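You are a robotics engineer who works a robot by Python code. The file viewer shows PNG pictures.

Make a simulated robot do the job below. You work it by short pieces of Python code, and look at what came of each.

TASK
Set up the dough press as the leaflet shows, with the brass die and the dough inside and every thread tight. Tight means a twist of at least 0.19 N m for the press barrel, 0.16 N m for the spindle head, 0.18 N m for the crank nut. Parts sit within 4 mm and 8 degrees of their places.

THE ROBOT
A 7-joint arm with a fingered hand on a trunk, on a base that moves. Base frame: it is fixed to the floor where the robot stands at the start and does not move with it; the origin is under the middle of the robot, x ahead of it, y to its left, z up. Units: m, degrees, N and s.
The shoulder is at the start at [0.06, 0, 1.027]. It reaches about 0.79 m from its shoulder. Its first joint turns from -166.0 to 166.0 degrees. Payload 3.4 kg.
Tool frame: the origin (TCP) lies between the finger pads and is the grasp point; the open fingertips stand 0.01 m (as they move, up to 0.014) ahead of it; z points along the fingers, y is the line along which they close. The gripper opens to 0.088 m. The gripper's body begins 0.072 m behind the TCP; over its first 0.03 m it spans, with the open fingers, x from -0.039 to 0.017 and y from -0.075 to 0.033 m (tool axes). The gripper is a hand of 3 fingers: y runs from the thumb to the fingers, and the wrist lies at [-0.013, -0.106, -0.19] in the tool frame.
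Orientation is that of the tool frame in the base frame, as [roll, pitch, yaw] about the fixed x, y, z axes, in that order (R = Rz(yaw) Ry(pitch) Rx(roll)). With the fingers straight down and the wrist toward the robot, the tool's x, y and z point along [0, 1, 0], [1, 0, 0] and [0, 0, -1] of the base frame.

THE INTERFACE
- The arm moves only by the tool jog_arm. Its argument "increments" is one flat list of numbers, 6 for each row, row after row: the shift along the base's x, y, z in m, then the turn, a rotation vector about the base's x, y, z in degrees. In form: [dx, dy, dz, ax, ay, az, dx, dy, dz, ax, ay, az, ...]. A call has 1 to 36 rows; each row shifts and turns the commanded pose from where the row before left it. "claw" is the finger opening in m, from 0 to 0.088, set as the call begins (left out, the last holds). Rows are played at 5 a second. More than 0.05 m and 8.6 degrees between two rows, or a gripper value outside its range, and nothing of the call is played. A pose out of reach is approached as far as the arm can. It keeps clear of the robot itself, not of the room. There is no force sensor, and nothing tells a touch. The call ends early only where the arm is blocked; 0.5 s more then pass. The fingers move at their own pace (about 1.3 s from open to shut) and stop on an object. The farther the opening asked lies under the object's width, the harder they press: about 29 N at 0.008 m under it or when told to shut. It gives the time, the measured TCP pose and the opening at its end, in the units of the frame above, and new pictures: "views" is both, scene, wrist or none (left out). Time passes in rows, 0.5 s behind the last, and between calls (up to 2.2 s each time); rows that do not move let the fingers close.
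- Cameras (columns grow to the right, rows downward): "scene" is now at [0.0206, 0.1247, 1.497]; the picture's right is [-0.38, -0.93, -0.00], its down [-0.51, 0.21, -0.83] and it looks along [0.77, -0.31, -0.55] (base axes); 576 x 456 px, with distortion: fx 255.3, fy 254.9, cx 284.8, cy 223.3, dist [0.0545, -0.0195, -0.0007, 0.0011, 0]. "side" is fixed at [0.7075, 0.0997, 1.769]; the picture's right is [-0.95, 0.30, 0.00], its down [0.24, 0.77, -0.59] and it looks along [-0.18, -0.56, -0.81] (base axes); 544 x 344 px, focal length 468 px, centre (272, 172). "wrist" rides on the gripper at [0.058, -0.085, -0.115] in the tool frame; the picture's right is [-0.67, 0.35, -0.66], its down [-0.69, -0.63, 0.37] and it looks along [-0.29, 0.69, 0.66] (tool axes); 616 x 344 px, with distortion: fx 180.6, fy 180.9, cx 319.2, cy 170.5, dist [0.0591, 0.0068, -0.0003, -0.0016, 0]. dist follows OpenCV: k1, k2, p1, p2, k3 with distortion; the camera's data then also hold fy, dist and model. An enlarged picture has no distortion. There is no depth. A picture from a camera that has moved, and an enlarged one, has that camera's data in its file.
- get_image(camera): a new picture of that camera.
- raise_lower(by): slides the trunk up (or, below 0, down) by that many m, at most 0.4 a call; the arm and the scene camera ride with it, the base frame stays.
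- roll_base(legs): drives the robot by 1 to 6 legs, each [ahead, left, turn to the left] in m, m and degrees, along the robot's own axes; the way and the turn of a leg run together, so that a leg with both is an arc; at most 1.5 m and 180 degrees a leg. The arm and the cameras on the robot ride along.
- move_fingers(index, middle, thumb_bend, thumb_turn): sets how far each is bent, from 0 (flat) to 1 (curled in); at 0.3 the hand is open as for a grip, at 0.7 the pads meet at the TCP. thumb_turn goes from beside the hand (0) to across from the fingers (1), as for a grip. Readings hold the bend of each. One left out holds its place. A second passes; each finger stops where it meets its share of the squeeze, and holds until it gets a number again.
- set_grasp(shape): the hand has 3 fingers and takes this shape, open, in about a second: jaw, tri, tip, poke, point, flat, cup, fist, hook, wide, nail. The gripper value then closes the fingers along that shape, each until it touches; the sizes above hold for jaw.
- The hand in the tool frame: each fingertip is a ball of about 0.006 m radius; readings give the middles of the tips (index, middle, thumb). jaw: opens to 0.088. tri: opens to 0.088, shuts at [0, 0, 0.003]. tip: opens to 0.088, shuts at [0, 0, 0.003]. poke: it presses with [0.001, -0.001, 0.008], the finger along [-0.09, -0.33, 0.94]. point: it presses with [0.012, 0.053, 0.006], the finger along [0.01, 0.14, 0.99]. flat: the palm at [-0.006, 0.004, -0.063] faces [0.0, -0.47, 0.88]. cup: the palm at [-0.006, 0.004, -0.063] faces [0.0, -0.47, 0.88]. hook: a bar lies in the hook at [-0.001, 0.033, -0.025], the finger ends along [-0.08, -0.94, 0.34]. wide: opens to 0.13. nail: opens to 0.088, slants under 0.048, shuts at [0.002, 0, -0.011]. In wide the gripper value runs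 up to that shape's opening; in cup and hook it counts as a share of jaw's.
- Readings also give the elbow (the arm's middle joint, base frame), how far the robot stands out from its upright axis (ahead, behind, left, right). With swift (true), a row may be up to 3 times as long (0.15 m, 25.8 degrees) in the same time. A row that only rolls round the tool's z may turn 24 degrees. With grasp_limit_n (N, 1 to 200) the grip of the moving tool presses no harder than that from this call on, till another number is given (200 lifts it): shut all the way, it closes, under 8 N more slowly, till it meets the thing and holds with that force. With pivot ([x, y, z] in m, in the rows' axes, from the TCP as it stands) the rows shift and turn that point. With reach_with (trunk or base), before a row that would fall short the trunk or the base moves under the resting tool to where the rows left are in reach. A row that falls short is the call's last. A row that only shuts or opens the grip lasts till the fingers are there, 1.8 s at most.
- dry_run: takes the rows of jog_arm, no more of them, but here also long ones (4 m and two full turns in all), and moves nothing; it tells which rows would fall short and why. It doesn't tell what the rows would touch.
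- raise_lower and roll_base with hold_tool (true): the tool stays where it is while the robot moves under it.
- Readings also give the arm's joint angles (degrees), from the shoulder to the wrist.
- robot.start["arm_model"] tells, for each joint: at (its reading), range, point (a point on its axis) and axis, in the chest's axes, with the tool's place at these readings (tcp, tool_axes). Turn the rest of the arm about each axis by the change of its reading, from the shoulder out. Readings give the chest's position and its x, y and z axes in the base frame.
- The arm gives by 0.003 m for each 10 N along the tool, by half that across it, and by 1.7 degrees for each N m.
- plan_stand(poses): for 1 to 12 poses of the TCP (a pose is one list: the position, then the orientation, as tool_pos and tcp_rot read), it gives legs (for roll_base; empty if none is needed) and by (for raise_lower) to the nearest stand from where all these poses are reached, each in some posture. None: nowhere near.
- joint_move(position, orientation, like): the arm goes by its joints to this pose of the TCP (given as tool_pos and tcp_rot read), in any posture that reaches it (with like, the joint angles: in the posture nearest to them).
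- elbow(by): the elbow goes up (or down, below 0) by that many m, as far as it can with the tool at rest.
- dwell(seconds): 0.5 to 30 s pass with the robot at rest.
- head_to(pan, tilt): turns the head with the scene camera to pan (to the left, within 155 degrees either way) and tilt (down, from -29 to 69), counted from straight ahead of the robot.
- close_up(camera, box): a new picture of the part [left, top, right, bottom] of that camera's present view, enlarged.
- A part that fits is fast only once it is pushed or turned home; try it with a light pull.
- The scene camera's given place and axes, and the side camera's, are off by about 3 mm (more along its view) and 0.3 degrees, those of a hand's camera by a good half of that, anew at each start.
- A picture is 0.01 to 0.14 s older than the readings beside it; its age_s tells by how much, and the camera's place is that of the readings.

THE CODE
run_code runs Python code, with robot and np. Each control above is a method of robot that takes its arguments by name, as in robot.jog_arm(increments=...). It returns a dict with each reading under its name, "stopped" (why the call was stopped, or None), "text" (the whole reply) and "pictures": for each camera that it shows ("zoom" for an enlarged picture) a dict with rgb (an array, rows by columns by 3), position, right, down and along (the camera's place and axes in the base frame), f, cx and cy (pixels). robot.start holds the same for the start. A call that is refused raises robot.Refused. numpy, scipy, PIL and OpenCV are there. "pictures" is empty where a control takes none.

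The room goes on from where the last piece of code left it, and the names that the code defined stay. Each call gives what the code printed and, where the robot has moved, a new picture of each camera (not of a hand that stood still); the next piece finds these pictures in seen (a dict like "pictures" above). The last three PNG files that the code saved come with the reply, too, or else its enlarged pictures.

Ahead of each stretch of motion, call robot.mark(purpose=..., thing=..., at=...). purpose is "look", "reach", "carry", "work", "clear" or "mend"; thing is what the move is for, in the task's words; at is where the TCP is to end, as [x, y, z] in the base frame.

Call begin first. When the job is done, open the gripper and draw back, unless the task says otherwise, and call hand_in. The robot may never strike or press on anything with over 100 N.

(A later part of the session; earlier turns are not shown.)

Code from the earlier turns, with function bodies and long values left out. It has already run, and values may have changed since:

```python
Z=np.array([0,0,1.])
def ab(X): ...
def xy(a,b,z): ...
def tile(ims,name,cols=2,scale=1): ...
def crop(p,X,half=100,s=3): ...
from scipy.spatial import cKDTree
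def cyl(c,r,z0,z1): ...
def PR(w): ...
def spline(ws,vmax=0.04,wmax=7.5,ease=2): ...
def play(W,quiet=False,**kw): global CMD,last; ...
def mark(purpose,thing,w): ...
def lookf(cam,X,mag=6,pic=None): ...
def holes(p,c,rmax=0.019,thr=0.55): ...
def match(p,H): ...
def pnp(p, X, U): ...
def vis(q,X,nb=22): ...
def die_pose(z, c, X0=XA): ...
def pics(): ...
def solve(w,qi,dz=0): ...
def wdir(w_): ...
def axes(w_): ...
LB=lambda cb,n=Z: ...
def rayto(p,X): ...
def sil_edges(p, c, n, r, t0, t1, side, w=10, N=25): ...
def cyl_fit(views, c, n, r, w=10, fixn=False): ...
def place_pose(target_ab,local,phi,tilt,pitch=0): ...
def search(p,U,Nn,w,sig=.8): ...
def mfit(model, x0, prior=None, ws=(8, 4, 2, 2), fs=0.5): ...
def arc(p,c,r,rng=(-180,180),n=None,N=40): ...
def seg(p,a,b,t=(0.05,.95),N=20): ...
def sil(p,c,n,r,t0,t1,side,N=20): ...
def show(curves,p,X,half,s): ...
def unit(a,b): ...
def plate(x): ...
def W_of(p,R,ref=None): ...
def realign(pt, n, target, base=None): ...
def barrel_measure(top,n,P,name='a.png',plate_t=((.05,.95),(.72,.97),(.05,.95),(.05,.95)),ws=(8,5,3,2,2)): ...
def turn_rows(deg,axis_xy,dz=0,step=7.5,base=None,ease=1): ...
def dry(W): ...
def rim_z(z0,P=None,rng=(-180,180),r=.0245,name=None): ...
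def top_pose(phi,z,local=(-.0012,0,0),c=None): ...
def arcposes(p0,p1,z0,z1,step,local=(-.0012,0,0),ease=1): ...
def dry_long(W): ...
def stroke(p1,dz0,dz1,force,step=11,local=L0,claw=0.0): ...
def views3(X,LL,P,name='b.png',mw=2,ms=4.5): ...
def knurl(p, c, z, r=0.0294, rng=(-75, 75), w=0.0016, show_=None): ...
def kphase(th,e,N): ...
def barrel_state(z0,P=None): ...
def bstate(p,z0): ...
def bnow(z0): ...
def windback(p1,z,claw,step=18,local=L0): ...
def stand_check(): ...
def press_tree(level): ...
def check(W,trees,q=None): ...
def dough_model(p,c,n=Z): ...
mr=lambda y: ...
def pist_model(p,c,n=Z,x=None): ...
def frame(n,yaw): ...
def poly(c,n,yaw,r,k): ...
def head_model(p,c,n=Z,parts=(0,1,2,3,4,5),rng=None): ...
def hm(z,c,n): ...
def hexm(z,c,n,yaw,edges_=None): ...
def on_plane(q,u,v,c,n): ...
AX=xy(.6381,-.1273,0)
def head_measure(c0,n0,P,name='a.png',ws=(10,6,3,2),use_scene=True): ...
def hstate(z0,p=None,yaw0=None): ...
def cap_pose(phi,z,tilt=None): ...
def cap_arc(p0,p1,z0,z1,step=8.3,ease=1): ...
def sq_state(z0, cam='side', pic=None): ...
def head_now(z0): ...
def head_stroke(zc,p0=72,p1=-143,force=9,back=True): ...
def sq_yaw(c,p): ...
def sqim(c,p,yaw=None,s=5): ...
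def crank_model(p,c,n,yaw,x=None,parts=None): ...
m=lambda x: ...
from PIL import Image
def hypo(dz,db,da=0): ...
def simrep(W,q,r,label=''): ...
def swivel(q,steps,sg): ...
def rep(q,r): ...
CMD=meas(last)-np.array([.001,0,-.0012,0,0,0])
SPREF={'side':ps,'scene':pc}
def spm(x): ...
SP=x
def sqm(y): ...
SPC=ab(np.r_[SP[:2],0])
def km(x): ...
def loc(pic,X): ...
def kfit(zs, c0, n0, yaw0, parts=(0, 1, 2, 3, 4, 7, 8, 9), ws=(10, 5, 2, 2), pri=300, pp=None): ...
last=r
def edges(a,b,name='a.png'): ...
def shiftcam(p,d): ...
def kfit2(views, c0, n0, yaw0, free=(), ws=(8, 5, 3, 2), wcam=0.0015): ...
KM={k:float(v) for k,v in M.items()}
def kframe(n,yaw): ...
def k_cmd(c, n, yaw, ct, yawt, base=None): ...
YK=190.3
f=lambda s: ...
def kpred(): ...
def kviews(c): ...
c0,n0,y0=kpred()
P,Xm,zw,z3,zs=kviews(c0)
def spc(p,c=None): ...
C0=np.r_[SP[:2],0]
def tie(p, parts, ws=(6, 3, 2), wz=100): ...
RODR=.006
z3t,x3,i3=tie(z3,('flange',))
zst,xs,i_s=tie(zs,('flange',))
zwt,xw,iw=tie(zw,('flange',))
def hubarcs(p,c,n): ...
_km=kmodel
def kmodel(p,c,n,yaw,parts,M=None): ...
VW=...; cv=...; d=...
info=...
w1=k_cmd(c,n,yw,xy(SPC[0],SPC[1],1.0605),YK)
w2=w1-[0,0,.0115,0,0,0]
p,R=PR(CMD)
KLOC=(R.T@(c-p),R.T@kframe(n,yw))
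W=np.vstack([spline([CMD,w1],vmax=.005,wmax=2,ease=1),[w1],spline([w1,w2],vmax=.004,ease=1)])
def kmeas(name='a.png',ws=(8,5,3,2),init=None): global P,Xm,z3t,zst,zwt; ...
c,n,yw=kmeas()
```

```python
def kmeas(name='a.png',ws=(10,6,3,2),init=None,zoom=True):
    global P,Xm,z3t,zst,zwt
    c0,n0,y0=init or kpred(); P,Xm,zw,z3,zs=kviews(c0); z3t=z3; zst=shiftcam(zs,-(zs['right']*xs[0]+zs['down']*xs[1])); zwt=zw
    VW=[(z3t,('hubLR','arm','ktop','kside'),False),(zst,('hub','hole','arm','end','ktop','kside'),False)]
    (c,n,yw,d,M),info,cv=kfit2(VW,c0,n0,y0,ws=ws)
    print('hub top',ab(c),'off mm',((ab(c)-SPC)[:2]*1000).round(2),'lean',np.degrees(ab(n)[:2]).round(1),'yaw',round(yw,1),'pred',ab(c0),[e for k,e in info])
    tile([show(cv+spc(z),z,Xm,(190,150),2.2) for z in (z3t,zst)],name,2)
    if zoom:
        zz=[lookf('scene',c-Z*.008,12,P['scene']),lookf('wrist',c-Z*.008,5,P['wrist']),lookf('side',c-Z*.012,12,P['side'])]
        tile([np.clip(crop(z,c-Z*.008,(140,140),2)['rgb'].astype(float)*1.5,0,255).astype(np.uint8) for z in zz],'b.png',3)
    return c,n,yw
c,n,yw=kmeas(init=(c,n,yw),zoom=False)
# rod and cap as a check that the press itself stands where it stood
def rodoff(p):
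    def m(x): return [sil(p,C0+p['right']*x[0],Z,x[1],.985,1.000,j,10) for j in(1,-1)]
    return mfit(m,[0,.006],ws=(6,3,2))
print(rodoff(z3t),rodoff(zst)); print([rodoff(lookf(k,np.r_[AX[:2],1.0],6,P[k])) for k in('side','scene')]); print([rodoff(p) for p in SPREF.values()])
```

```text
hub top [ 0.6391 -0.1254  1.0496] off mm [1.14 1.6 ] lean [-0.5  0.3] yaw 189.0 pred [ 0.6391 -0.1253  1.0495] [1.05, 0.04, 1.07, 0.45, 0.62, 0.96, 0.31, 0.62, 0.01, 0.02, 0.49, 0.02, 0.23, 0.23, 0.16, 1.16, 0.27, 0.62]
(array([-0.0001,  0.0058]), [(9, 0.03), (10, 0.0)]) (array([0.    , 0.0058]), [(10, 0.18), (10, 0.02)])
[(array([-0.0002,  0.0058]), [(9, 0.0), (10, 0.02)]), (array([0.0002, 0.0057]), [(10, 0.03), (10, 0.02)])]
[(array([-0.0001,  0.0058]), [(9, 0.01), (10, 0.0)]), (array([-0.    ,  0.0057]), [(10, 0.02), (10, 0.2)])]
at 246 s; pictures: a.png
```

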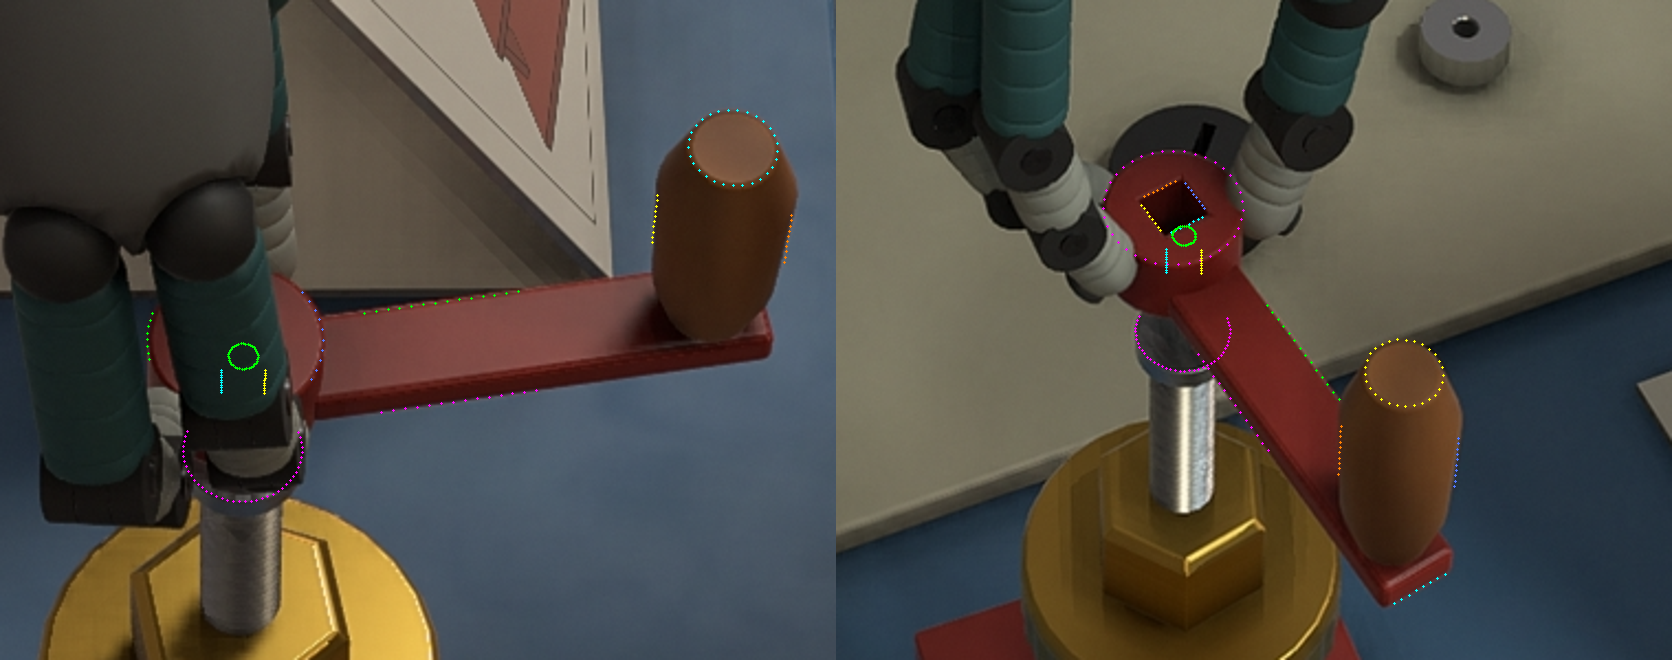

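```python
w1=k_cmd(c,n,yw,xy(SPC[0],SPC[1],1.0466),YK); print(w1-CMD)
p,R=PR(CMD); KLOC=(R.T@(c-p),R.T@kframe(n,yw))
r=play(np.linspace(CMD,w1,3)[1:])
c,n,yw=kmeas(zoom=False)
```

```text
[-0.0012 -0.0016 -0.0029  1.3317  0.508  -0.299 ]
t 246.9 stopped None 
 meas [ 0.6403 -0.1239  1.0459 85.8566 10.     -1.2   ] 
 err mm/deg [ 2.8   0.42  0.82 -0.04 -0.24  0.26] 
 width 0.0139 bend [0.63, 0.65, 0.62, 1.0] tips [[0.0061, 0.0132, 0.0044], [-0.0085, 0.0119, 0.0031], [-0.0007, -0.0165, 0.0037]] 
 q [ 75.7  83.1 116.   99.8 -41.   96.8 -43.8] elbow [ 0.416 -0.341  1.094] leaflet gap [ 0.146 28.   ] chest z 1.0478
hub top [ 0.6387 -0.1268  1.046 ] off mm [0.76 0.14] lean [-0.3  0.2] yaw 190.4 pred [ 0.638  -0.127   1.0466] [1.03, 0.03, 1.05, 0.59, 0.63, 0.93, 0.32, 0.3, 0.25, 0.03, 0.27, 0.04, 0.35, 0.23, 0.72, 0.27, 0.62, 0.74]
at 247 s; pictures: scene, wrist, side, a.png
```

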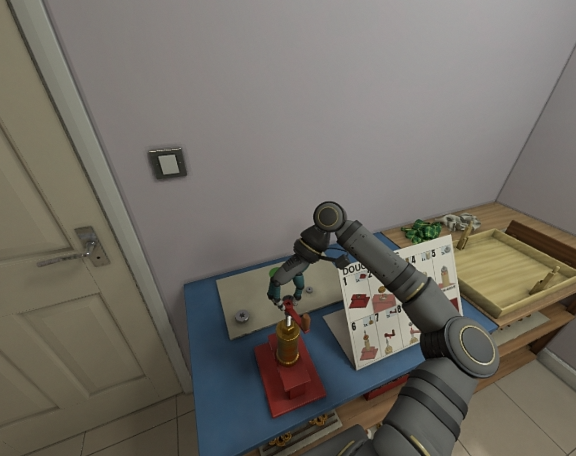

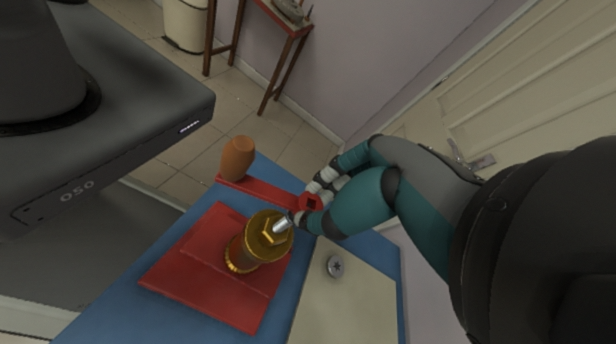

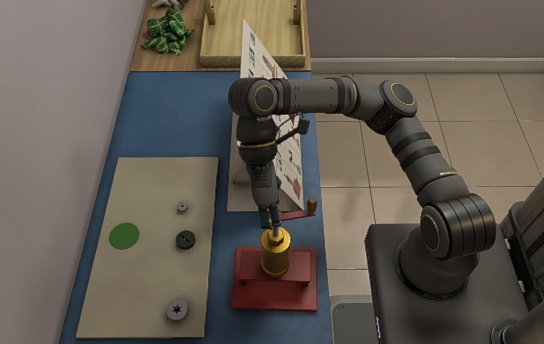

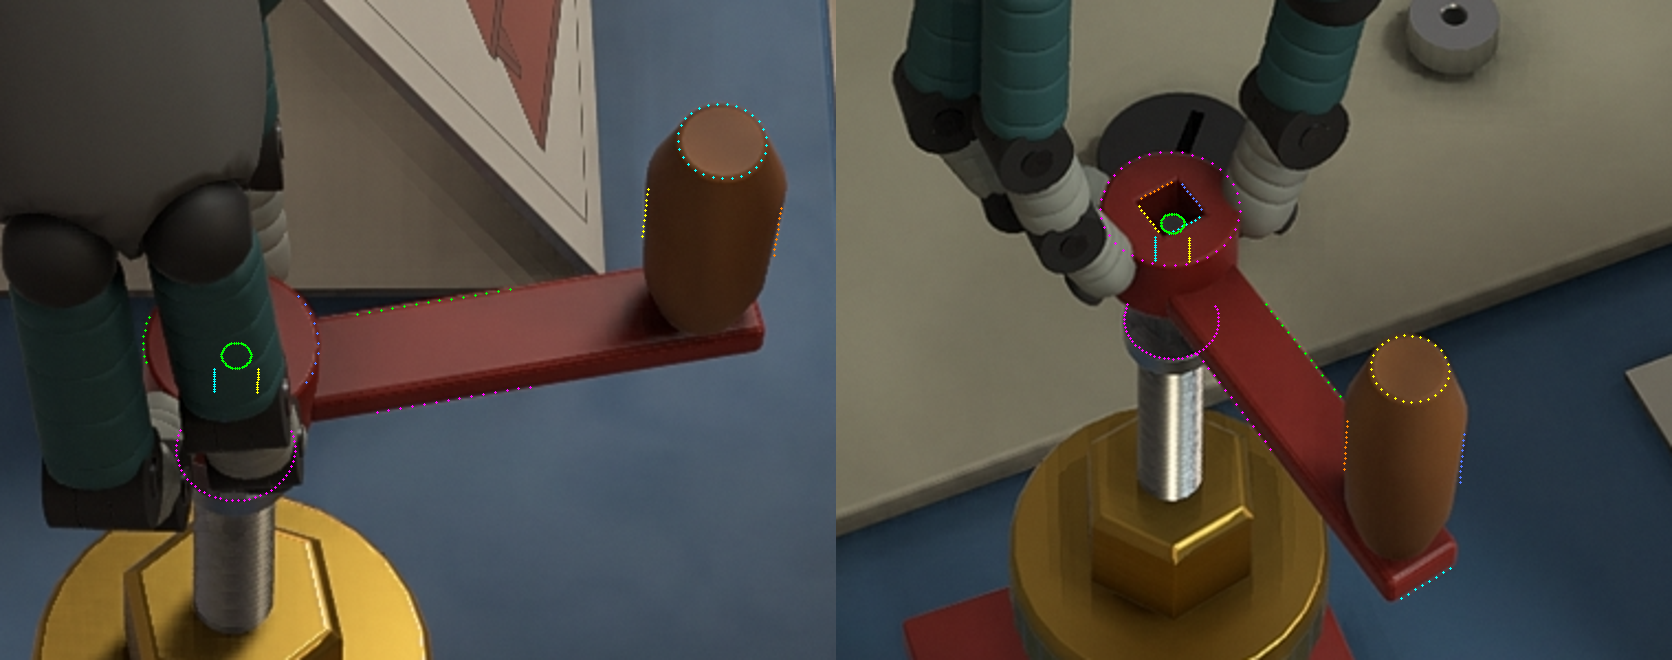

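```python
p,R=PR(CMD); KLOC=(R.T@(c-p),R.T@kframe(n,yw))
w1=CMD+[-.0007,-.0001,-.0003,0,0,0]; w2=w1+[0,0,-.0045,0,0,0]
r=play(np.vstack([[w1],np.linspace(w1,w2,4)[1:]]))
c,n,yw=kmeas(zoom=False)
```

```text
t 248.0 stopped None 
 meas [ 0.6378 -0.1241  1.0409 85.8566  9.9    -1.2   ] 
 err mm/deg [ 1.03  0.37  0.62 -0.04 -0.34  0.26] 
 width 0.014 bend [0.63, 0.65, 0.62, 1.0] tips [[0.0061, 0.0132, 0.0044], [-0.0085, 0.0119, 0.0031], [-0.0007, -0.0165, 0.0037]] 
 q [ 76.4  83.6 115.7 100.7 -41.2  96.4 -44. ] elbow [ 0.412 -0.343  1.09 ] leaflet gap [ 0.144 21.   ] chest z 1.0479
hub top [ 0.637  -0.1273  1.0416] off mm [-0.93 -0.34] lean [-2.5  0.2] yaw 190.5 pred [ 0.638  -0.1269  1.0412] [1.04, 0.2, 0.88, 0.62, 0.5, 0.98, 0.52, 0.27, 0.98, 0.12, 0.27, 0.01, 0.3, 0.21, 0.48, 0.26, 0.59, 0.59]
at 248 s; pictures: scene, wrist, side, a.png
```

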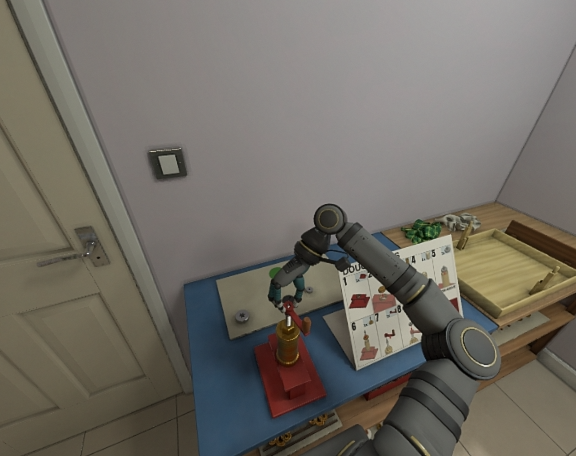

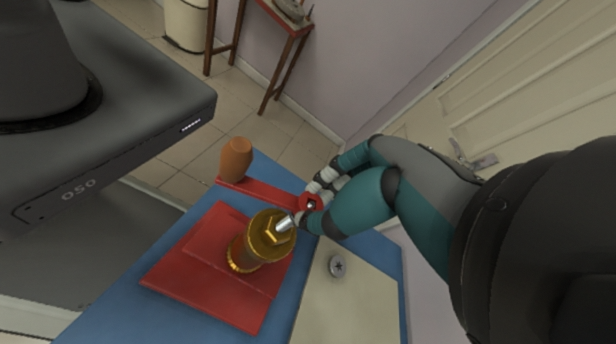

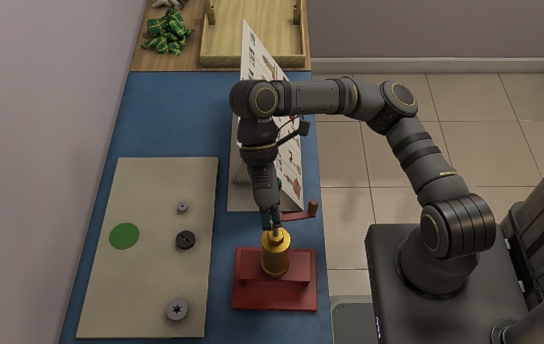

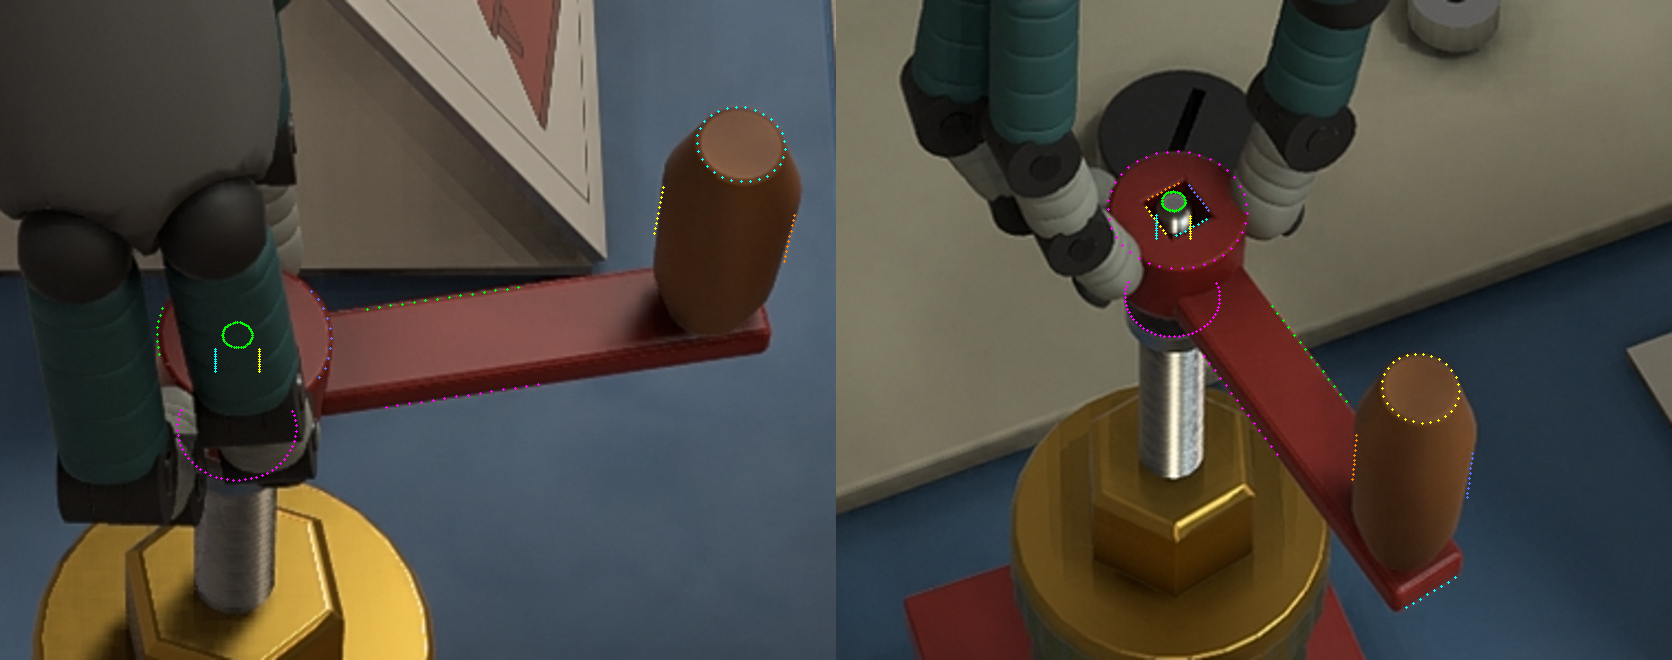

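```python
p,R=PR(CMD); KLOC=(R.T@(c-p),R.T@kframe(n,yw))
w2=CMD+[.0007,.0002,-.0115,0,0,0]
W=np.linspace(CMD,w2,7)[1:]; W[:,0]=w2[0];W[:,1]=w2[1]
r=play(W)
c,n,yw=kmeas(init=(xy(SPC[0],SPC[1],1.0316),Z,190.4))
```

```text
t 249.4 stopped None 
 meas [ 0.6386 -0.1239  1.0291 85.8566 10.     -1.2   ] 
 err mm/deg [ 1.12  0.31  0.32 -0.04 -0.24  0.26] 
 width 0.014 bend [0.63, 0.65, 0.62, 1.0] tips [[0.0061, 0.0132, 0.0044], [-0.0085, 0.0119, 0.0031], [-0.0007, -0.0165, 0.0037]] 
 q [ 76.9  84.4 114.5 101.9 -42.1  95.4 -44.6] elbow [ 0.411 -0.344  1.088] leaflet gap [ 0.138 21.   ] chest z 1.0479
hub top [ 0.6377 -0.1267  1.0308] off mm [-0.27  0.23] lean [-0.6  0.3] yaw 190.7 pred [ 0.638  -0.127   1.0316] [0.99, 0.24, 0.82, 0.62, 0.5, 0.88, 0.39, 0.83, 0.16, 1.02, 2.09, 1.59, 0.28, 0.23, 0.16, 0.26, 0.44, 0.49]
at 249 s; pictures: scene, wrist, side, a.png, b.png
```

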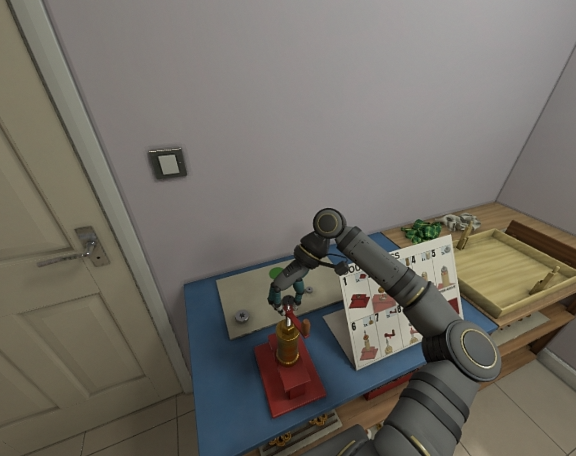

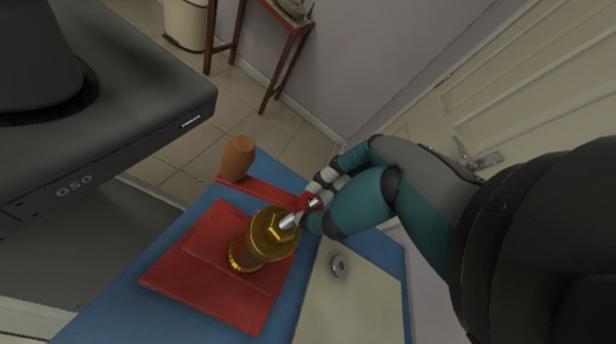

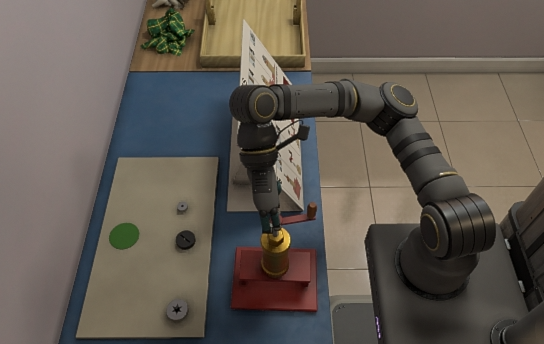

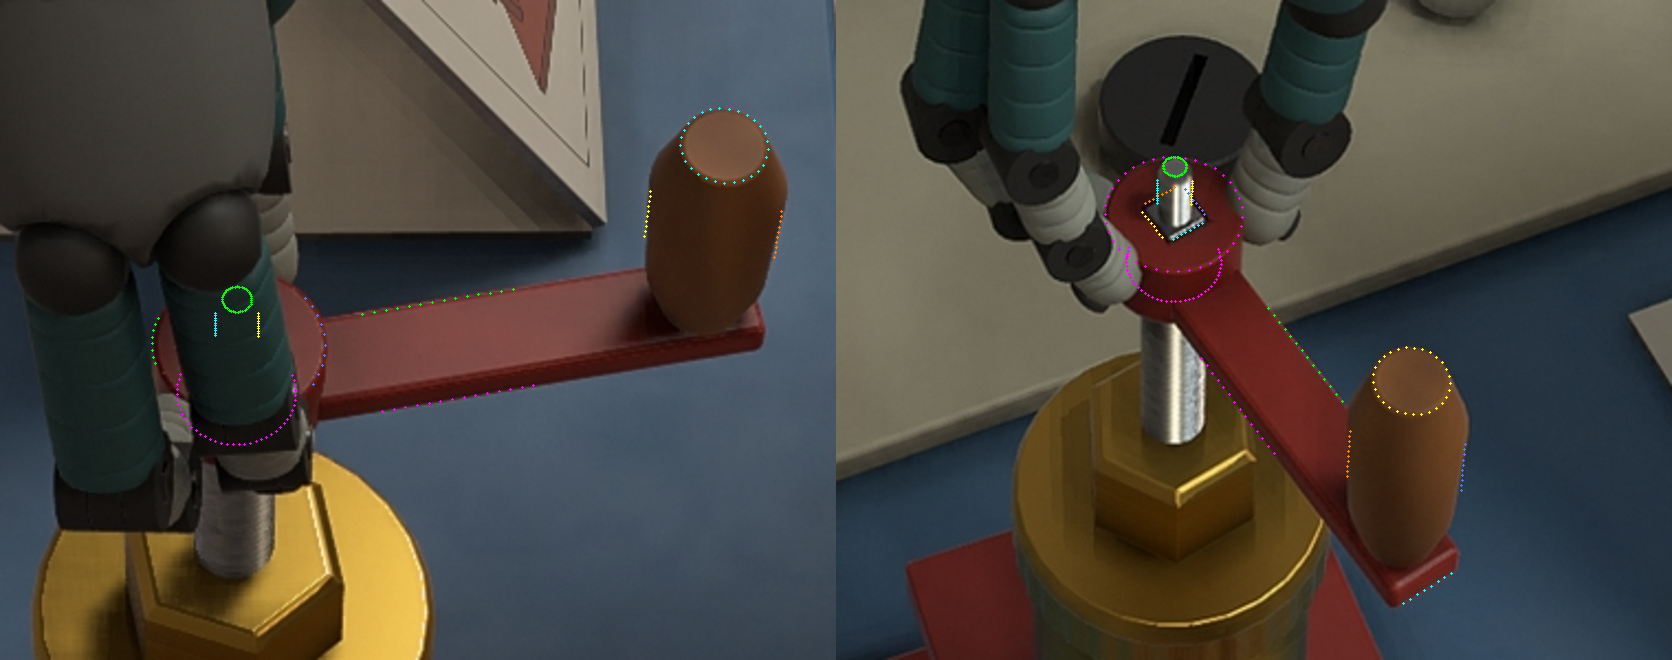

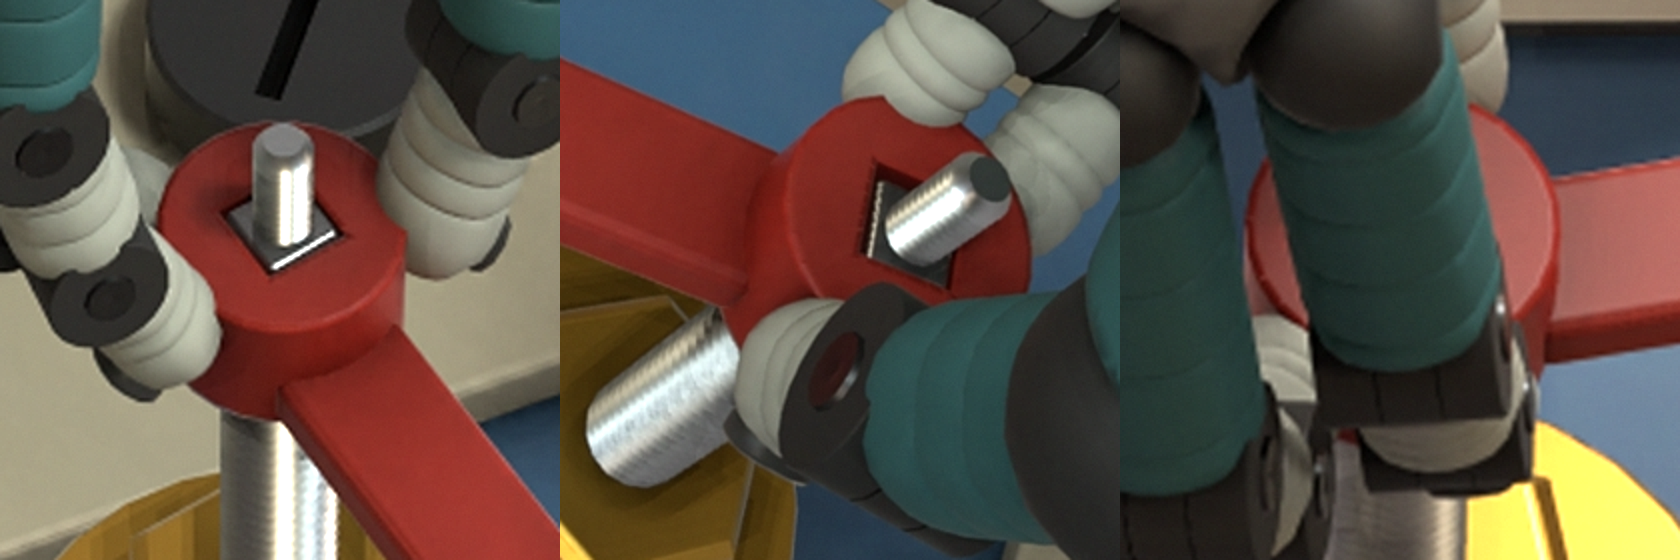

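```python
kseat=(c,n,yw)
mark('work','crank',CMD-[0,0,.0025,0,0,0])
r=play(np.linspace(CMD,CMD-[0,0,.0025,0,0,0],3)[1:])
c,n,yw=kmeas(init=kseat)
```

```text
t 250.1 stopped None 
 meas [ 0.6383 -0.1237  1.0294 85.9566  9.9    -1.3   ] 
 err mm/deg [ 0.84  0.54  3.12  0.06 -0.34  0.16] 
 width 0.014 bend [0.63, 0.65, 0.62, 1.0] tips [[0.0061, 0.0132, 0.0044], [-0.0085, 0.0119, 0.0031], [-0.0007, -0.0165, 0.0037]] 
 q [ 76.9  84.5 114.3 102.  -42.1  95.2 -44.6] elbow [ 0.411 -0.344  1.088] leaflet gap [ 0.137 21.   ] chest z 1.048
hub top [ 0.6377 -0.1266  1.0309] off mm [-0.3   0.39] lean [-0.2  0.5] yaw 190.8 pred [ 0.6377 -0.1267  1.0308] [0.91, 0.13, 0.8, 0.55, 0.58, 0.95, 0.29, 0.78, 0.2, 2.28, 1.95, 1.47, 0.28, 0.22, 0.2, 0.29, 0.58, 0.58]
at 250 s; pictures: scene, wrist, side, a.png, b.png
```

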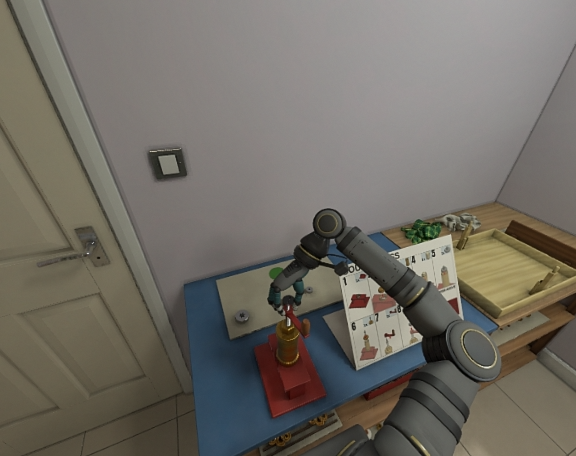

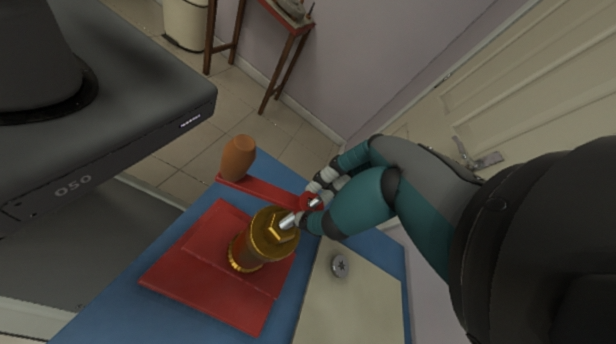

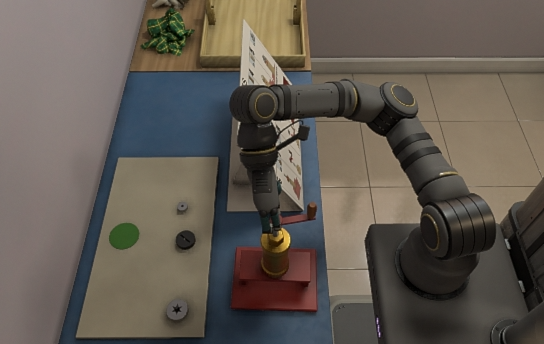

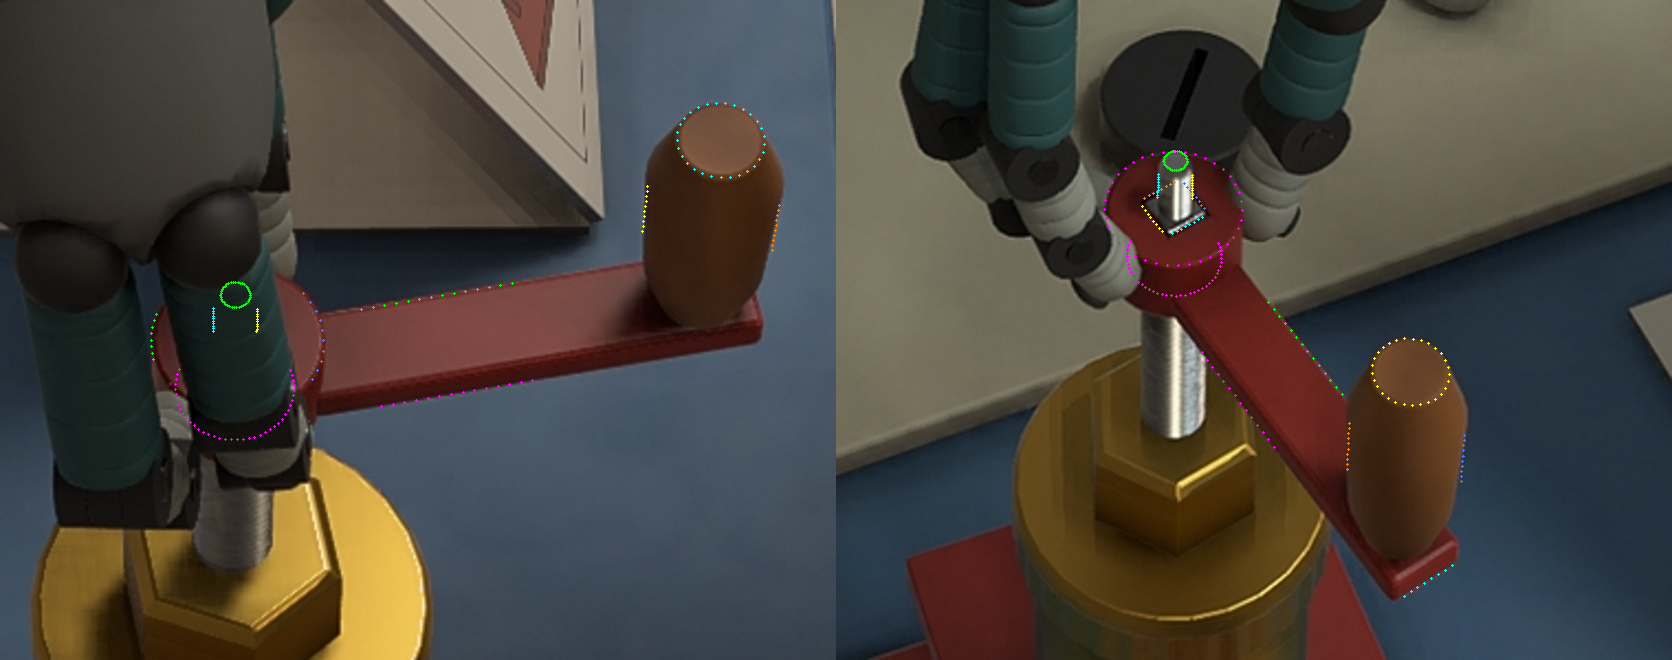

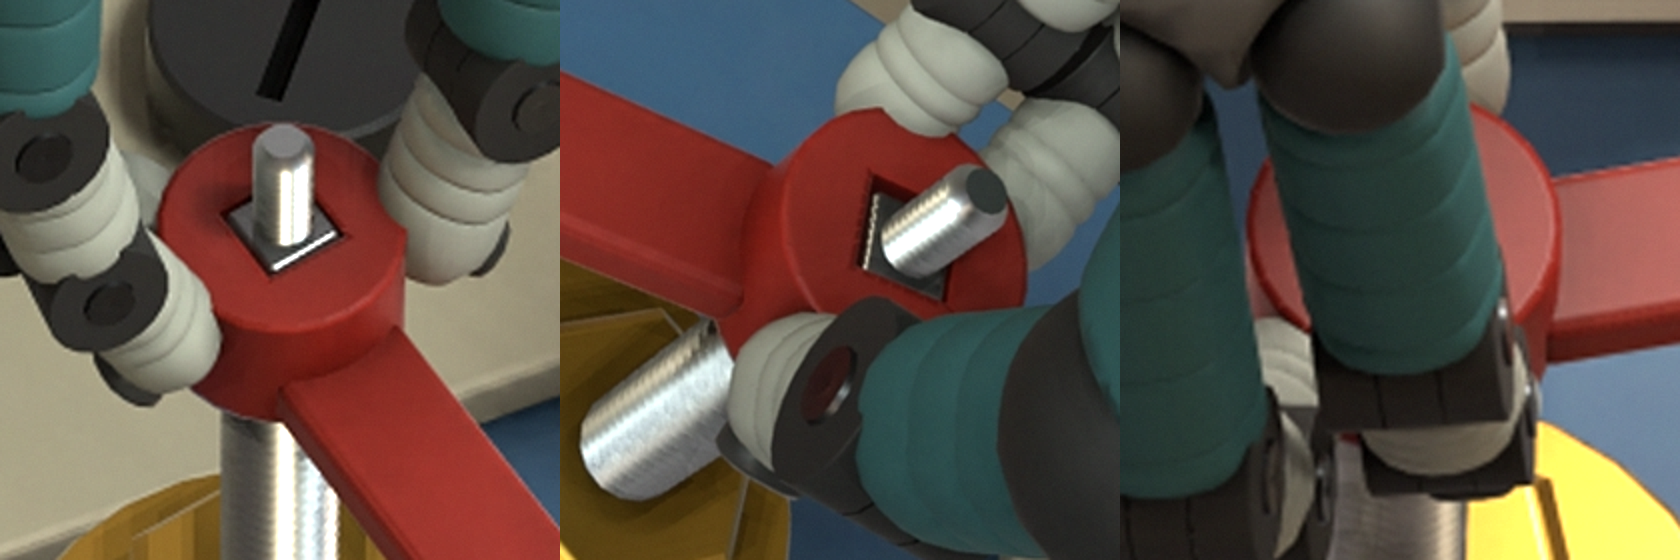

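```python
KC=c.copy(); KY=yw; e1,e2=frame(Z,KY); KNOB=KC+e1*.0662
PT=cKDTree(np.vstack([press_tree(1).data,cyl(KNOB,.0095,1.018,1.064),cyl(KC,.012,1.017,1.031),np.array([KC+e1*t+e2*j-Z*.01 for t in np.linspace(0,.074,20) for j in(-.007,.007)])]))
NUT=np.array([.8668,-.3113,.7846]); LN=np.array([-.0015,0,0])
q_=np.array(last['joint angles'])
for ph in (-60,-75,-90,-100):
    wn=place_pose([NUT[0],NUT[1],.7825],LN,ph,0); wh=wn+[0,0,.085,0,0,0]
    W=spline([CMD,CMD+[0,0,.045,0,0,0],[.70,-.16,1.095,50,6,0],[.80,-.25,1.04,ph+50,1,0],[wn[0]-.008,wn[1]+.004,.94,ph+8,0,0],wh],wmax=8)
    qs=simrep(W,q_,last,str(ph)); qs2=simrep(spline([wh,wn]),qs[-1],last)
```

```text
-60 23 q [ 47.  63.  56.  74. -92.  62.  88.] err 0.0 leaf (0.053, 13, 22) press (0.069, 21, 0) elbow [ 0.51 -0.26  1.15] margin [78. 34. 28. 46. 72. 17. 84.]
 5 q [  44.   72.   50.   71. -100.   57.   95.] err 0.0 leaf (0.023, 12, 4) press (0.064, 4, 4) elbow [ 0.52 -0.26  1.11] margin [117.  46.  92.  69.  64.  53.  77.]
-75 25 q [ 40.  65.  52.  65. -89.  72.  98.] err 0.0 leaf (0.065, 12, 24) press (0.061, 4, 24) elbow [ 0.53 -0.24  1.14] margin [76. 34. 28. 46. 75. 17. 74.]
 5 q [ 37.  75.  47.  62. -94.  66. 103.] err 0.0 leaf (0.037, 11, 4) press (0.04, 4, 4) elbow [ 0.54 -0.23  1.09] margin [125.  43.  95.  60.  70.  44.  69.]
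-90 27 q [ 32.  70.  49.  51. -85.  81. 104.] err 0.0 leaf (0.073, 11, 26) press (0.03, 5, 26) elbow [ 0.55 -0.21  1.12] margin [74. 34. 28. 45. 79. 17. 68.]
 5 q [ 30.  79.  46.  48. -88.  75. 108.] err 0.0 leaf (0.05, 10, 4) press (0.006, 5, 4) elbow [ 0.56 -0.21  1.07] margin [132.  39.  98.  46.  76.  34.  64.]
-100 28 q [ 26.  75.  47.  37. -82.  88. 106.] err 0.0 leaf (0.077, 11, 27) press (-0.004, 5, 27) elbow [ 0.56 -0.19  1.09] margin [73. 34. 28. 35. 82. 17. 66.]
 5 q [ 23.  85.  45.  32. -85.  82. 109.] err 0.0 leaf (0.062, 7, 3) press (-0.023, 5, 4) elbow [ 0.57 -0.18  1.04] margin [138.  33. 100.  30.  79.  28.  63.]
at 250 s; pictures: none, as the robot has not moved
```

```python
P=pics(); Xn=xy(*NUT); z3=lookf('side',Xn,6,P['side']); zs=lookf('scene',Xn,6,P['scene'])
def nm(x): return [arc(p,np.array(x[:3]),x[3]) for p in(z3,zs)]+[arc(p,np.array(x[:3])-Z*x[4],x[5],(-70,70)) for p in(z3,zs)]
x,info=mfit(nm,np.r_[Xn,.01265,.014,.013],ws=(4,2,2)); print(ab(x[:3]),x[3:],info)
tile([show(nm(x),p,Xn,(50,50),7) for p in(z3,zs)],'a.png')
```

```text
[ 0.8667 -0.3114  0.7848] [0.0127 0.0118 0.0144] [(40, 0.23), (38, 0.21), (19, 0.39), (32, 0.2)]
at 250 s; pictures: a.png
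```

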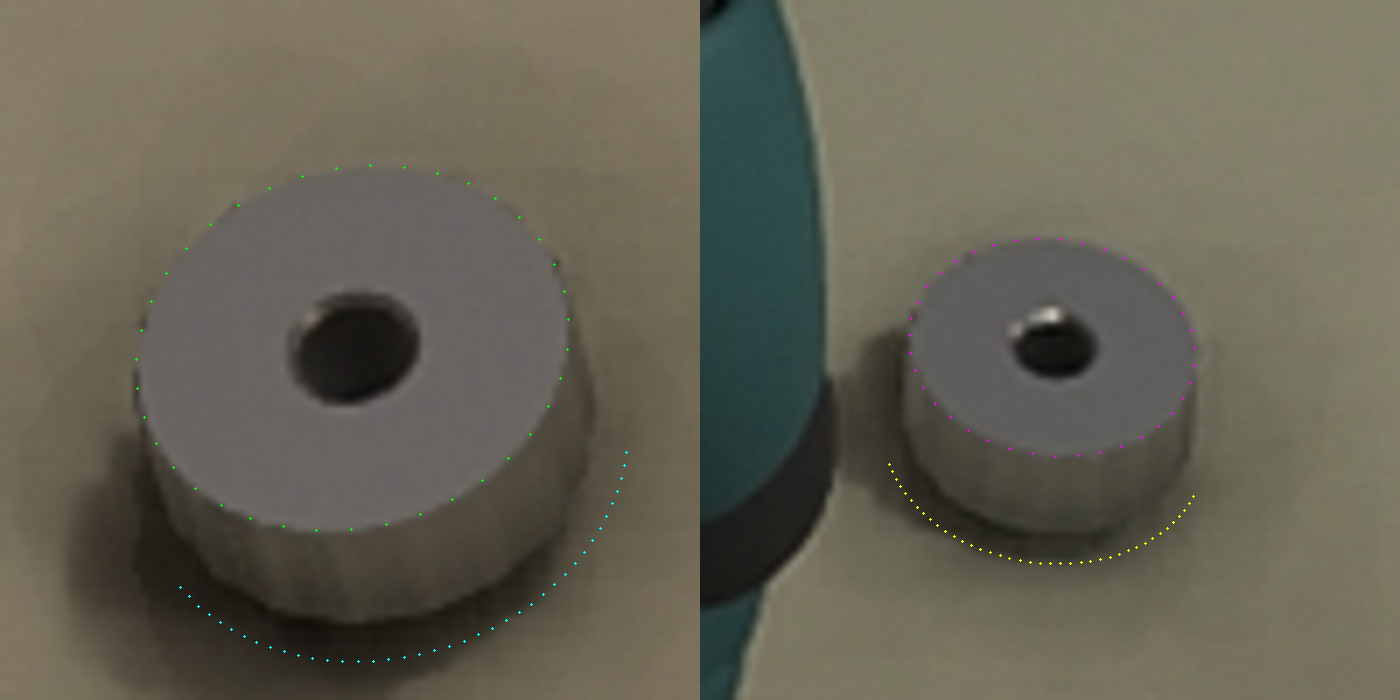

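```python
NUT=ab(x[:3]); Xn=xy(*NUT)
def nm2(x): return [arc(p,Xn-Z*x[0],x[1],(-80,80)) for p in(z3,zs)]
x2,info=mfit(nm2,[.0095,.013],ws=(2,1.5)); print(x2,info)
tile([np.clip(show(nm2(x2),p,Xn,(50,50),7)*1.5,0,255).astype(np.uint8) for p in(z3,zs)],'a.png')
z=robot.close_up(camera='scene',box=[392,288,432,328])['pictures']['zoom']; Image.fromarray(z['rgb']).resize((z['rgb'].shape[1]*2,z['rgb'].shape[0]*2),Image.LANCZOS).save('b.png')
```

```text
[0.0094 0.0129] [(37, 0.26), (33, 0.21)]
at 250 s; pictures: a.png, b.png
```

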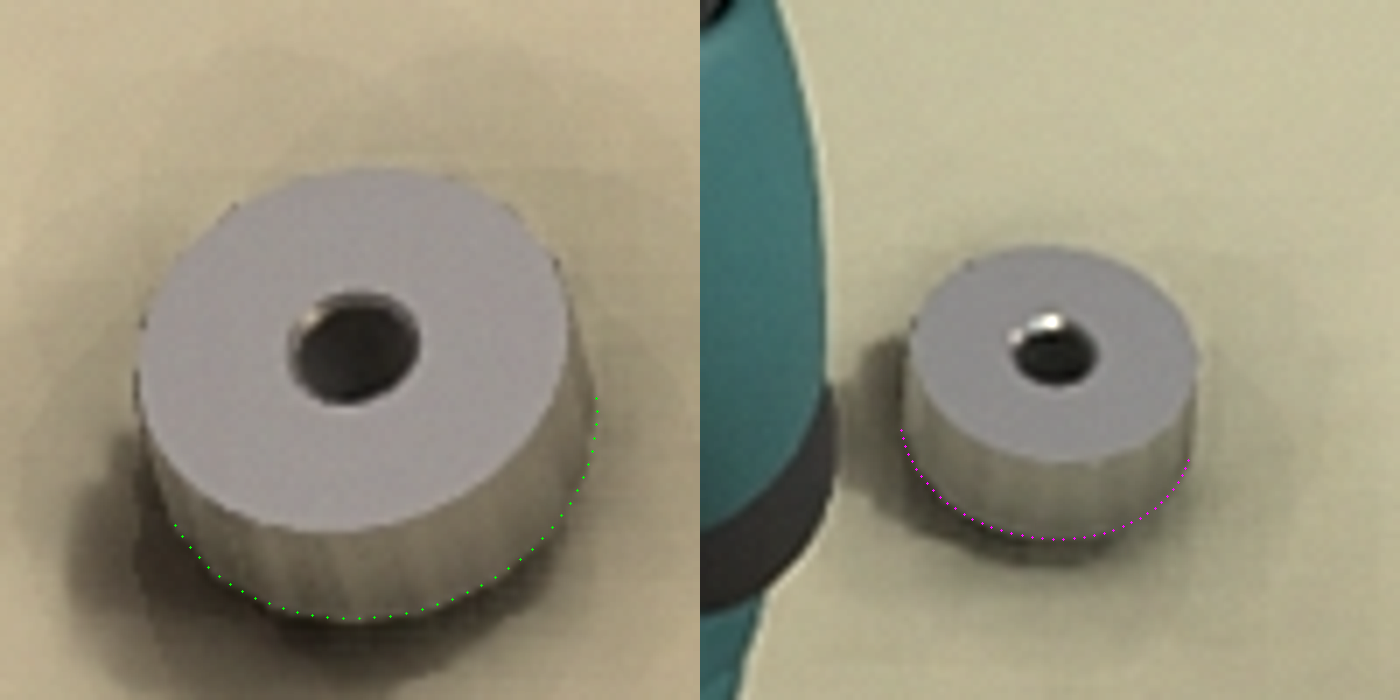

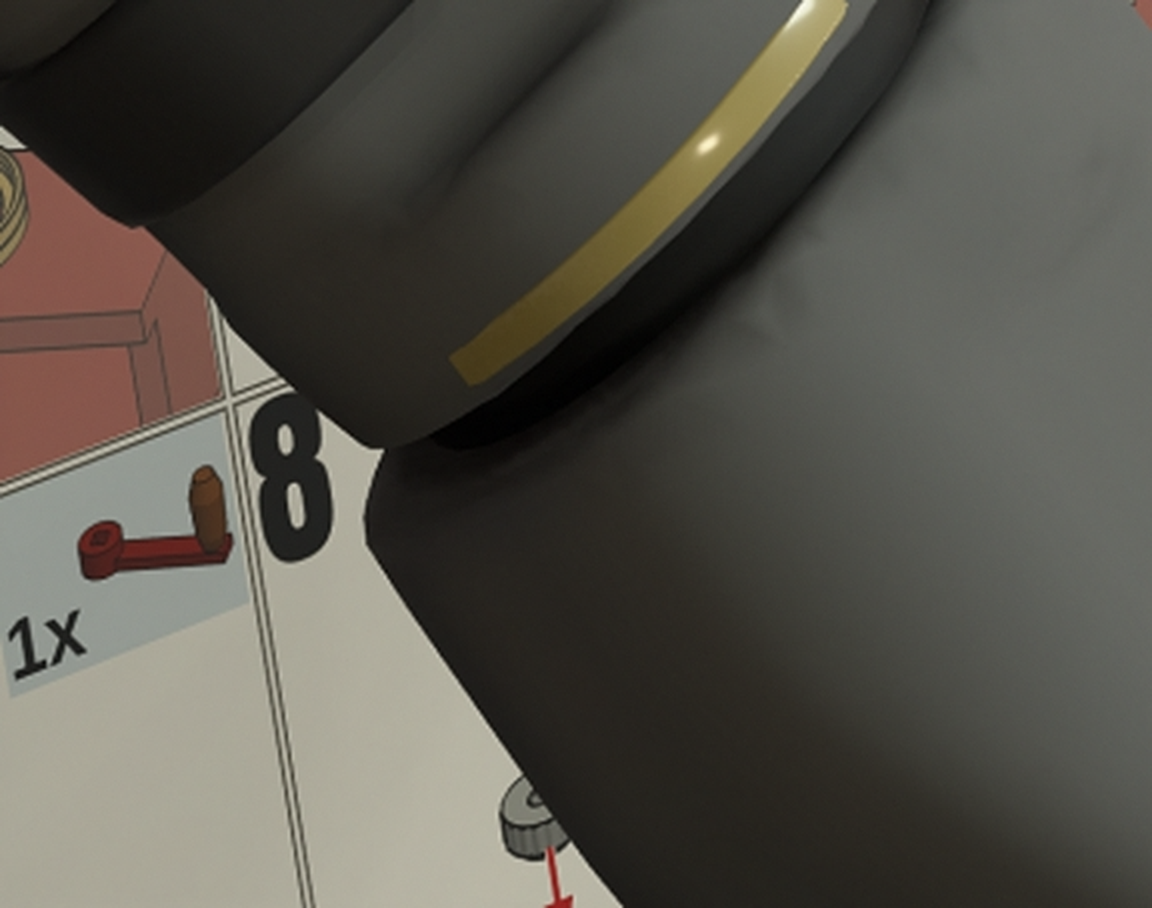

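```python
PHN=-68
wn=place_pose([NUT[0],NUT[1],.783],LN,PHN,0); wh=wn+[0,0,.07,0,0,0]
b=CMD+[0,0,.003,0,0,0]
W0=np.array([CMD+[0,0,.0025,0,0,0],b,b])
W1=spline([b,b+[0,0,.045,0,0,0],[.70,-.16,1.095,50,6,0],[.80,-.25,1.04,PHN+50,1,0],[wn[0]-.008,wn[1]+.004,.94,PHN+8,0,0],wh],wmax=8)
qs=simrep(np.vstack([W0,W1]),np.array(last['joint angles']),last); simrep(spline([wh,wn]),qs[-1],last)
# fingers against the knob and stud on the way out
def tipclear(W,op=.046):
    out=[]
    for w in W:
        p,R=PR(w); S=[([.005,op/2+.006,.004],.007),([-.009,op/2+.006,.003],.007),([0,-op/2-.006,.003],.007),([.007,op/2+.02,-.015],.012),([-.012,op/2+.02,-.015],.012),([0,-op/2-.018,-.02],.012),([.01,op/2+.024,-.04],.013),([-.015,op/2+.024,-.04],.013)]
        out.append(min(PT.query(p+R@np.array(v))[0]-r for v,r in S))
    return np.round(out,3)
print(tipclear(W1)); print(dry(np.vstack([W0,W1])))
mark('clear','crank',b+[0,0,.045,0,0,0])
r=play(np.vstack([W0,W1[:3]]),claw=.046) if False else None
print(W1[:6].round(3))
```

```text
27 q [ 43.  66.  53.  69. -91.  66.  95.] err 0.0 leaf (0.052, 13, 26) press (0.06, 21, 0) elbow [ 0.52 -0.25  1.14] margin [77. 33. 28. 45. 73. 17. 77.]
 4 q [ 40.  73.  48.  67. -96.  62. 100.] err 0.0 leaf (0.031, 12, 3) press (0.052, 4, 3) elbow [ 0.53 -0.25  1.1 ] margin [122.  45.  95.  65.  68.  50.  72.]
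[0.01  0.018 0.035 0.041 0.051 0.062 0.071 0.079 0.088 0.097 0.105 0.112
 0.12  0.129 0.14  0.151 0.165 0.175 0.184 0.195 0.206 0.214 0.216 0.217]
every row is in reach
[[ 0.637 -0.124  1.042 85.893 10.245 -1.462]
 [ 0.637 -0.124  1.069 85.893 10.245 -1.462]
 [ 0.649 -0.13   1.086 79.477  9.42  -1.095]
 [ 0.663 -0.138  1.091 71.671  8.445 -0.694]
 [ 0.677 -0.146  1.093 63.858  7.504 -0.348]
 [ 0.69  -0.154  1.095 56.036  6.616 -0.088]]
at 250 s; pictures: scene, wrist, side
```

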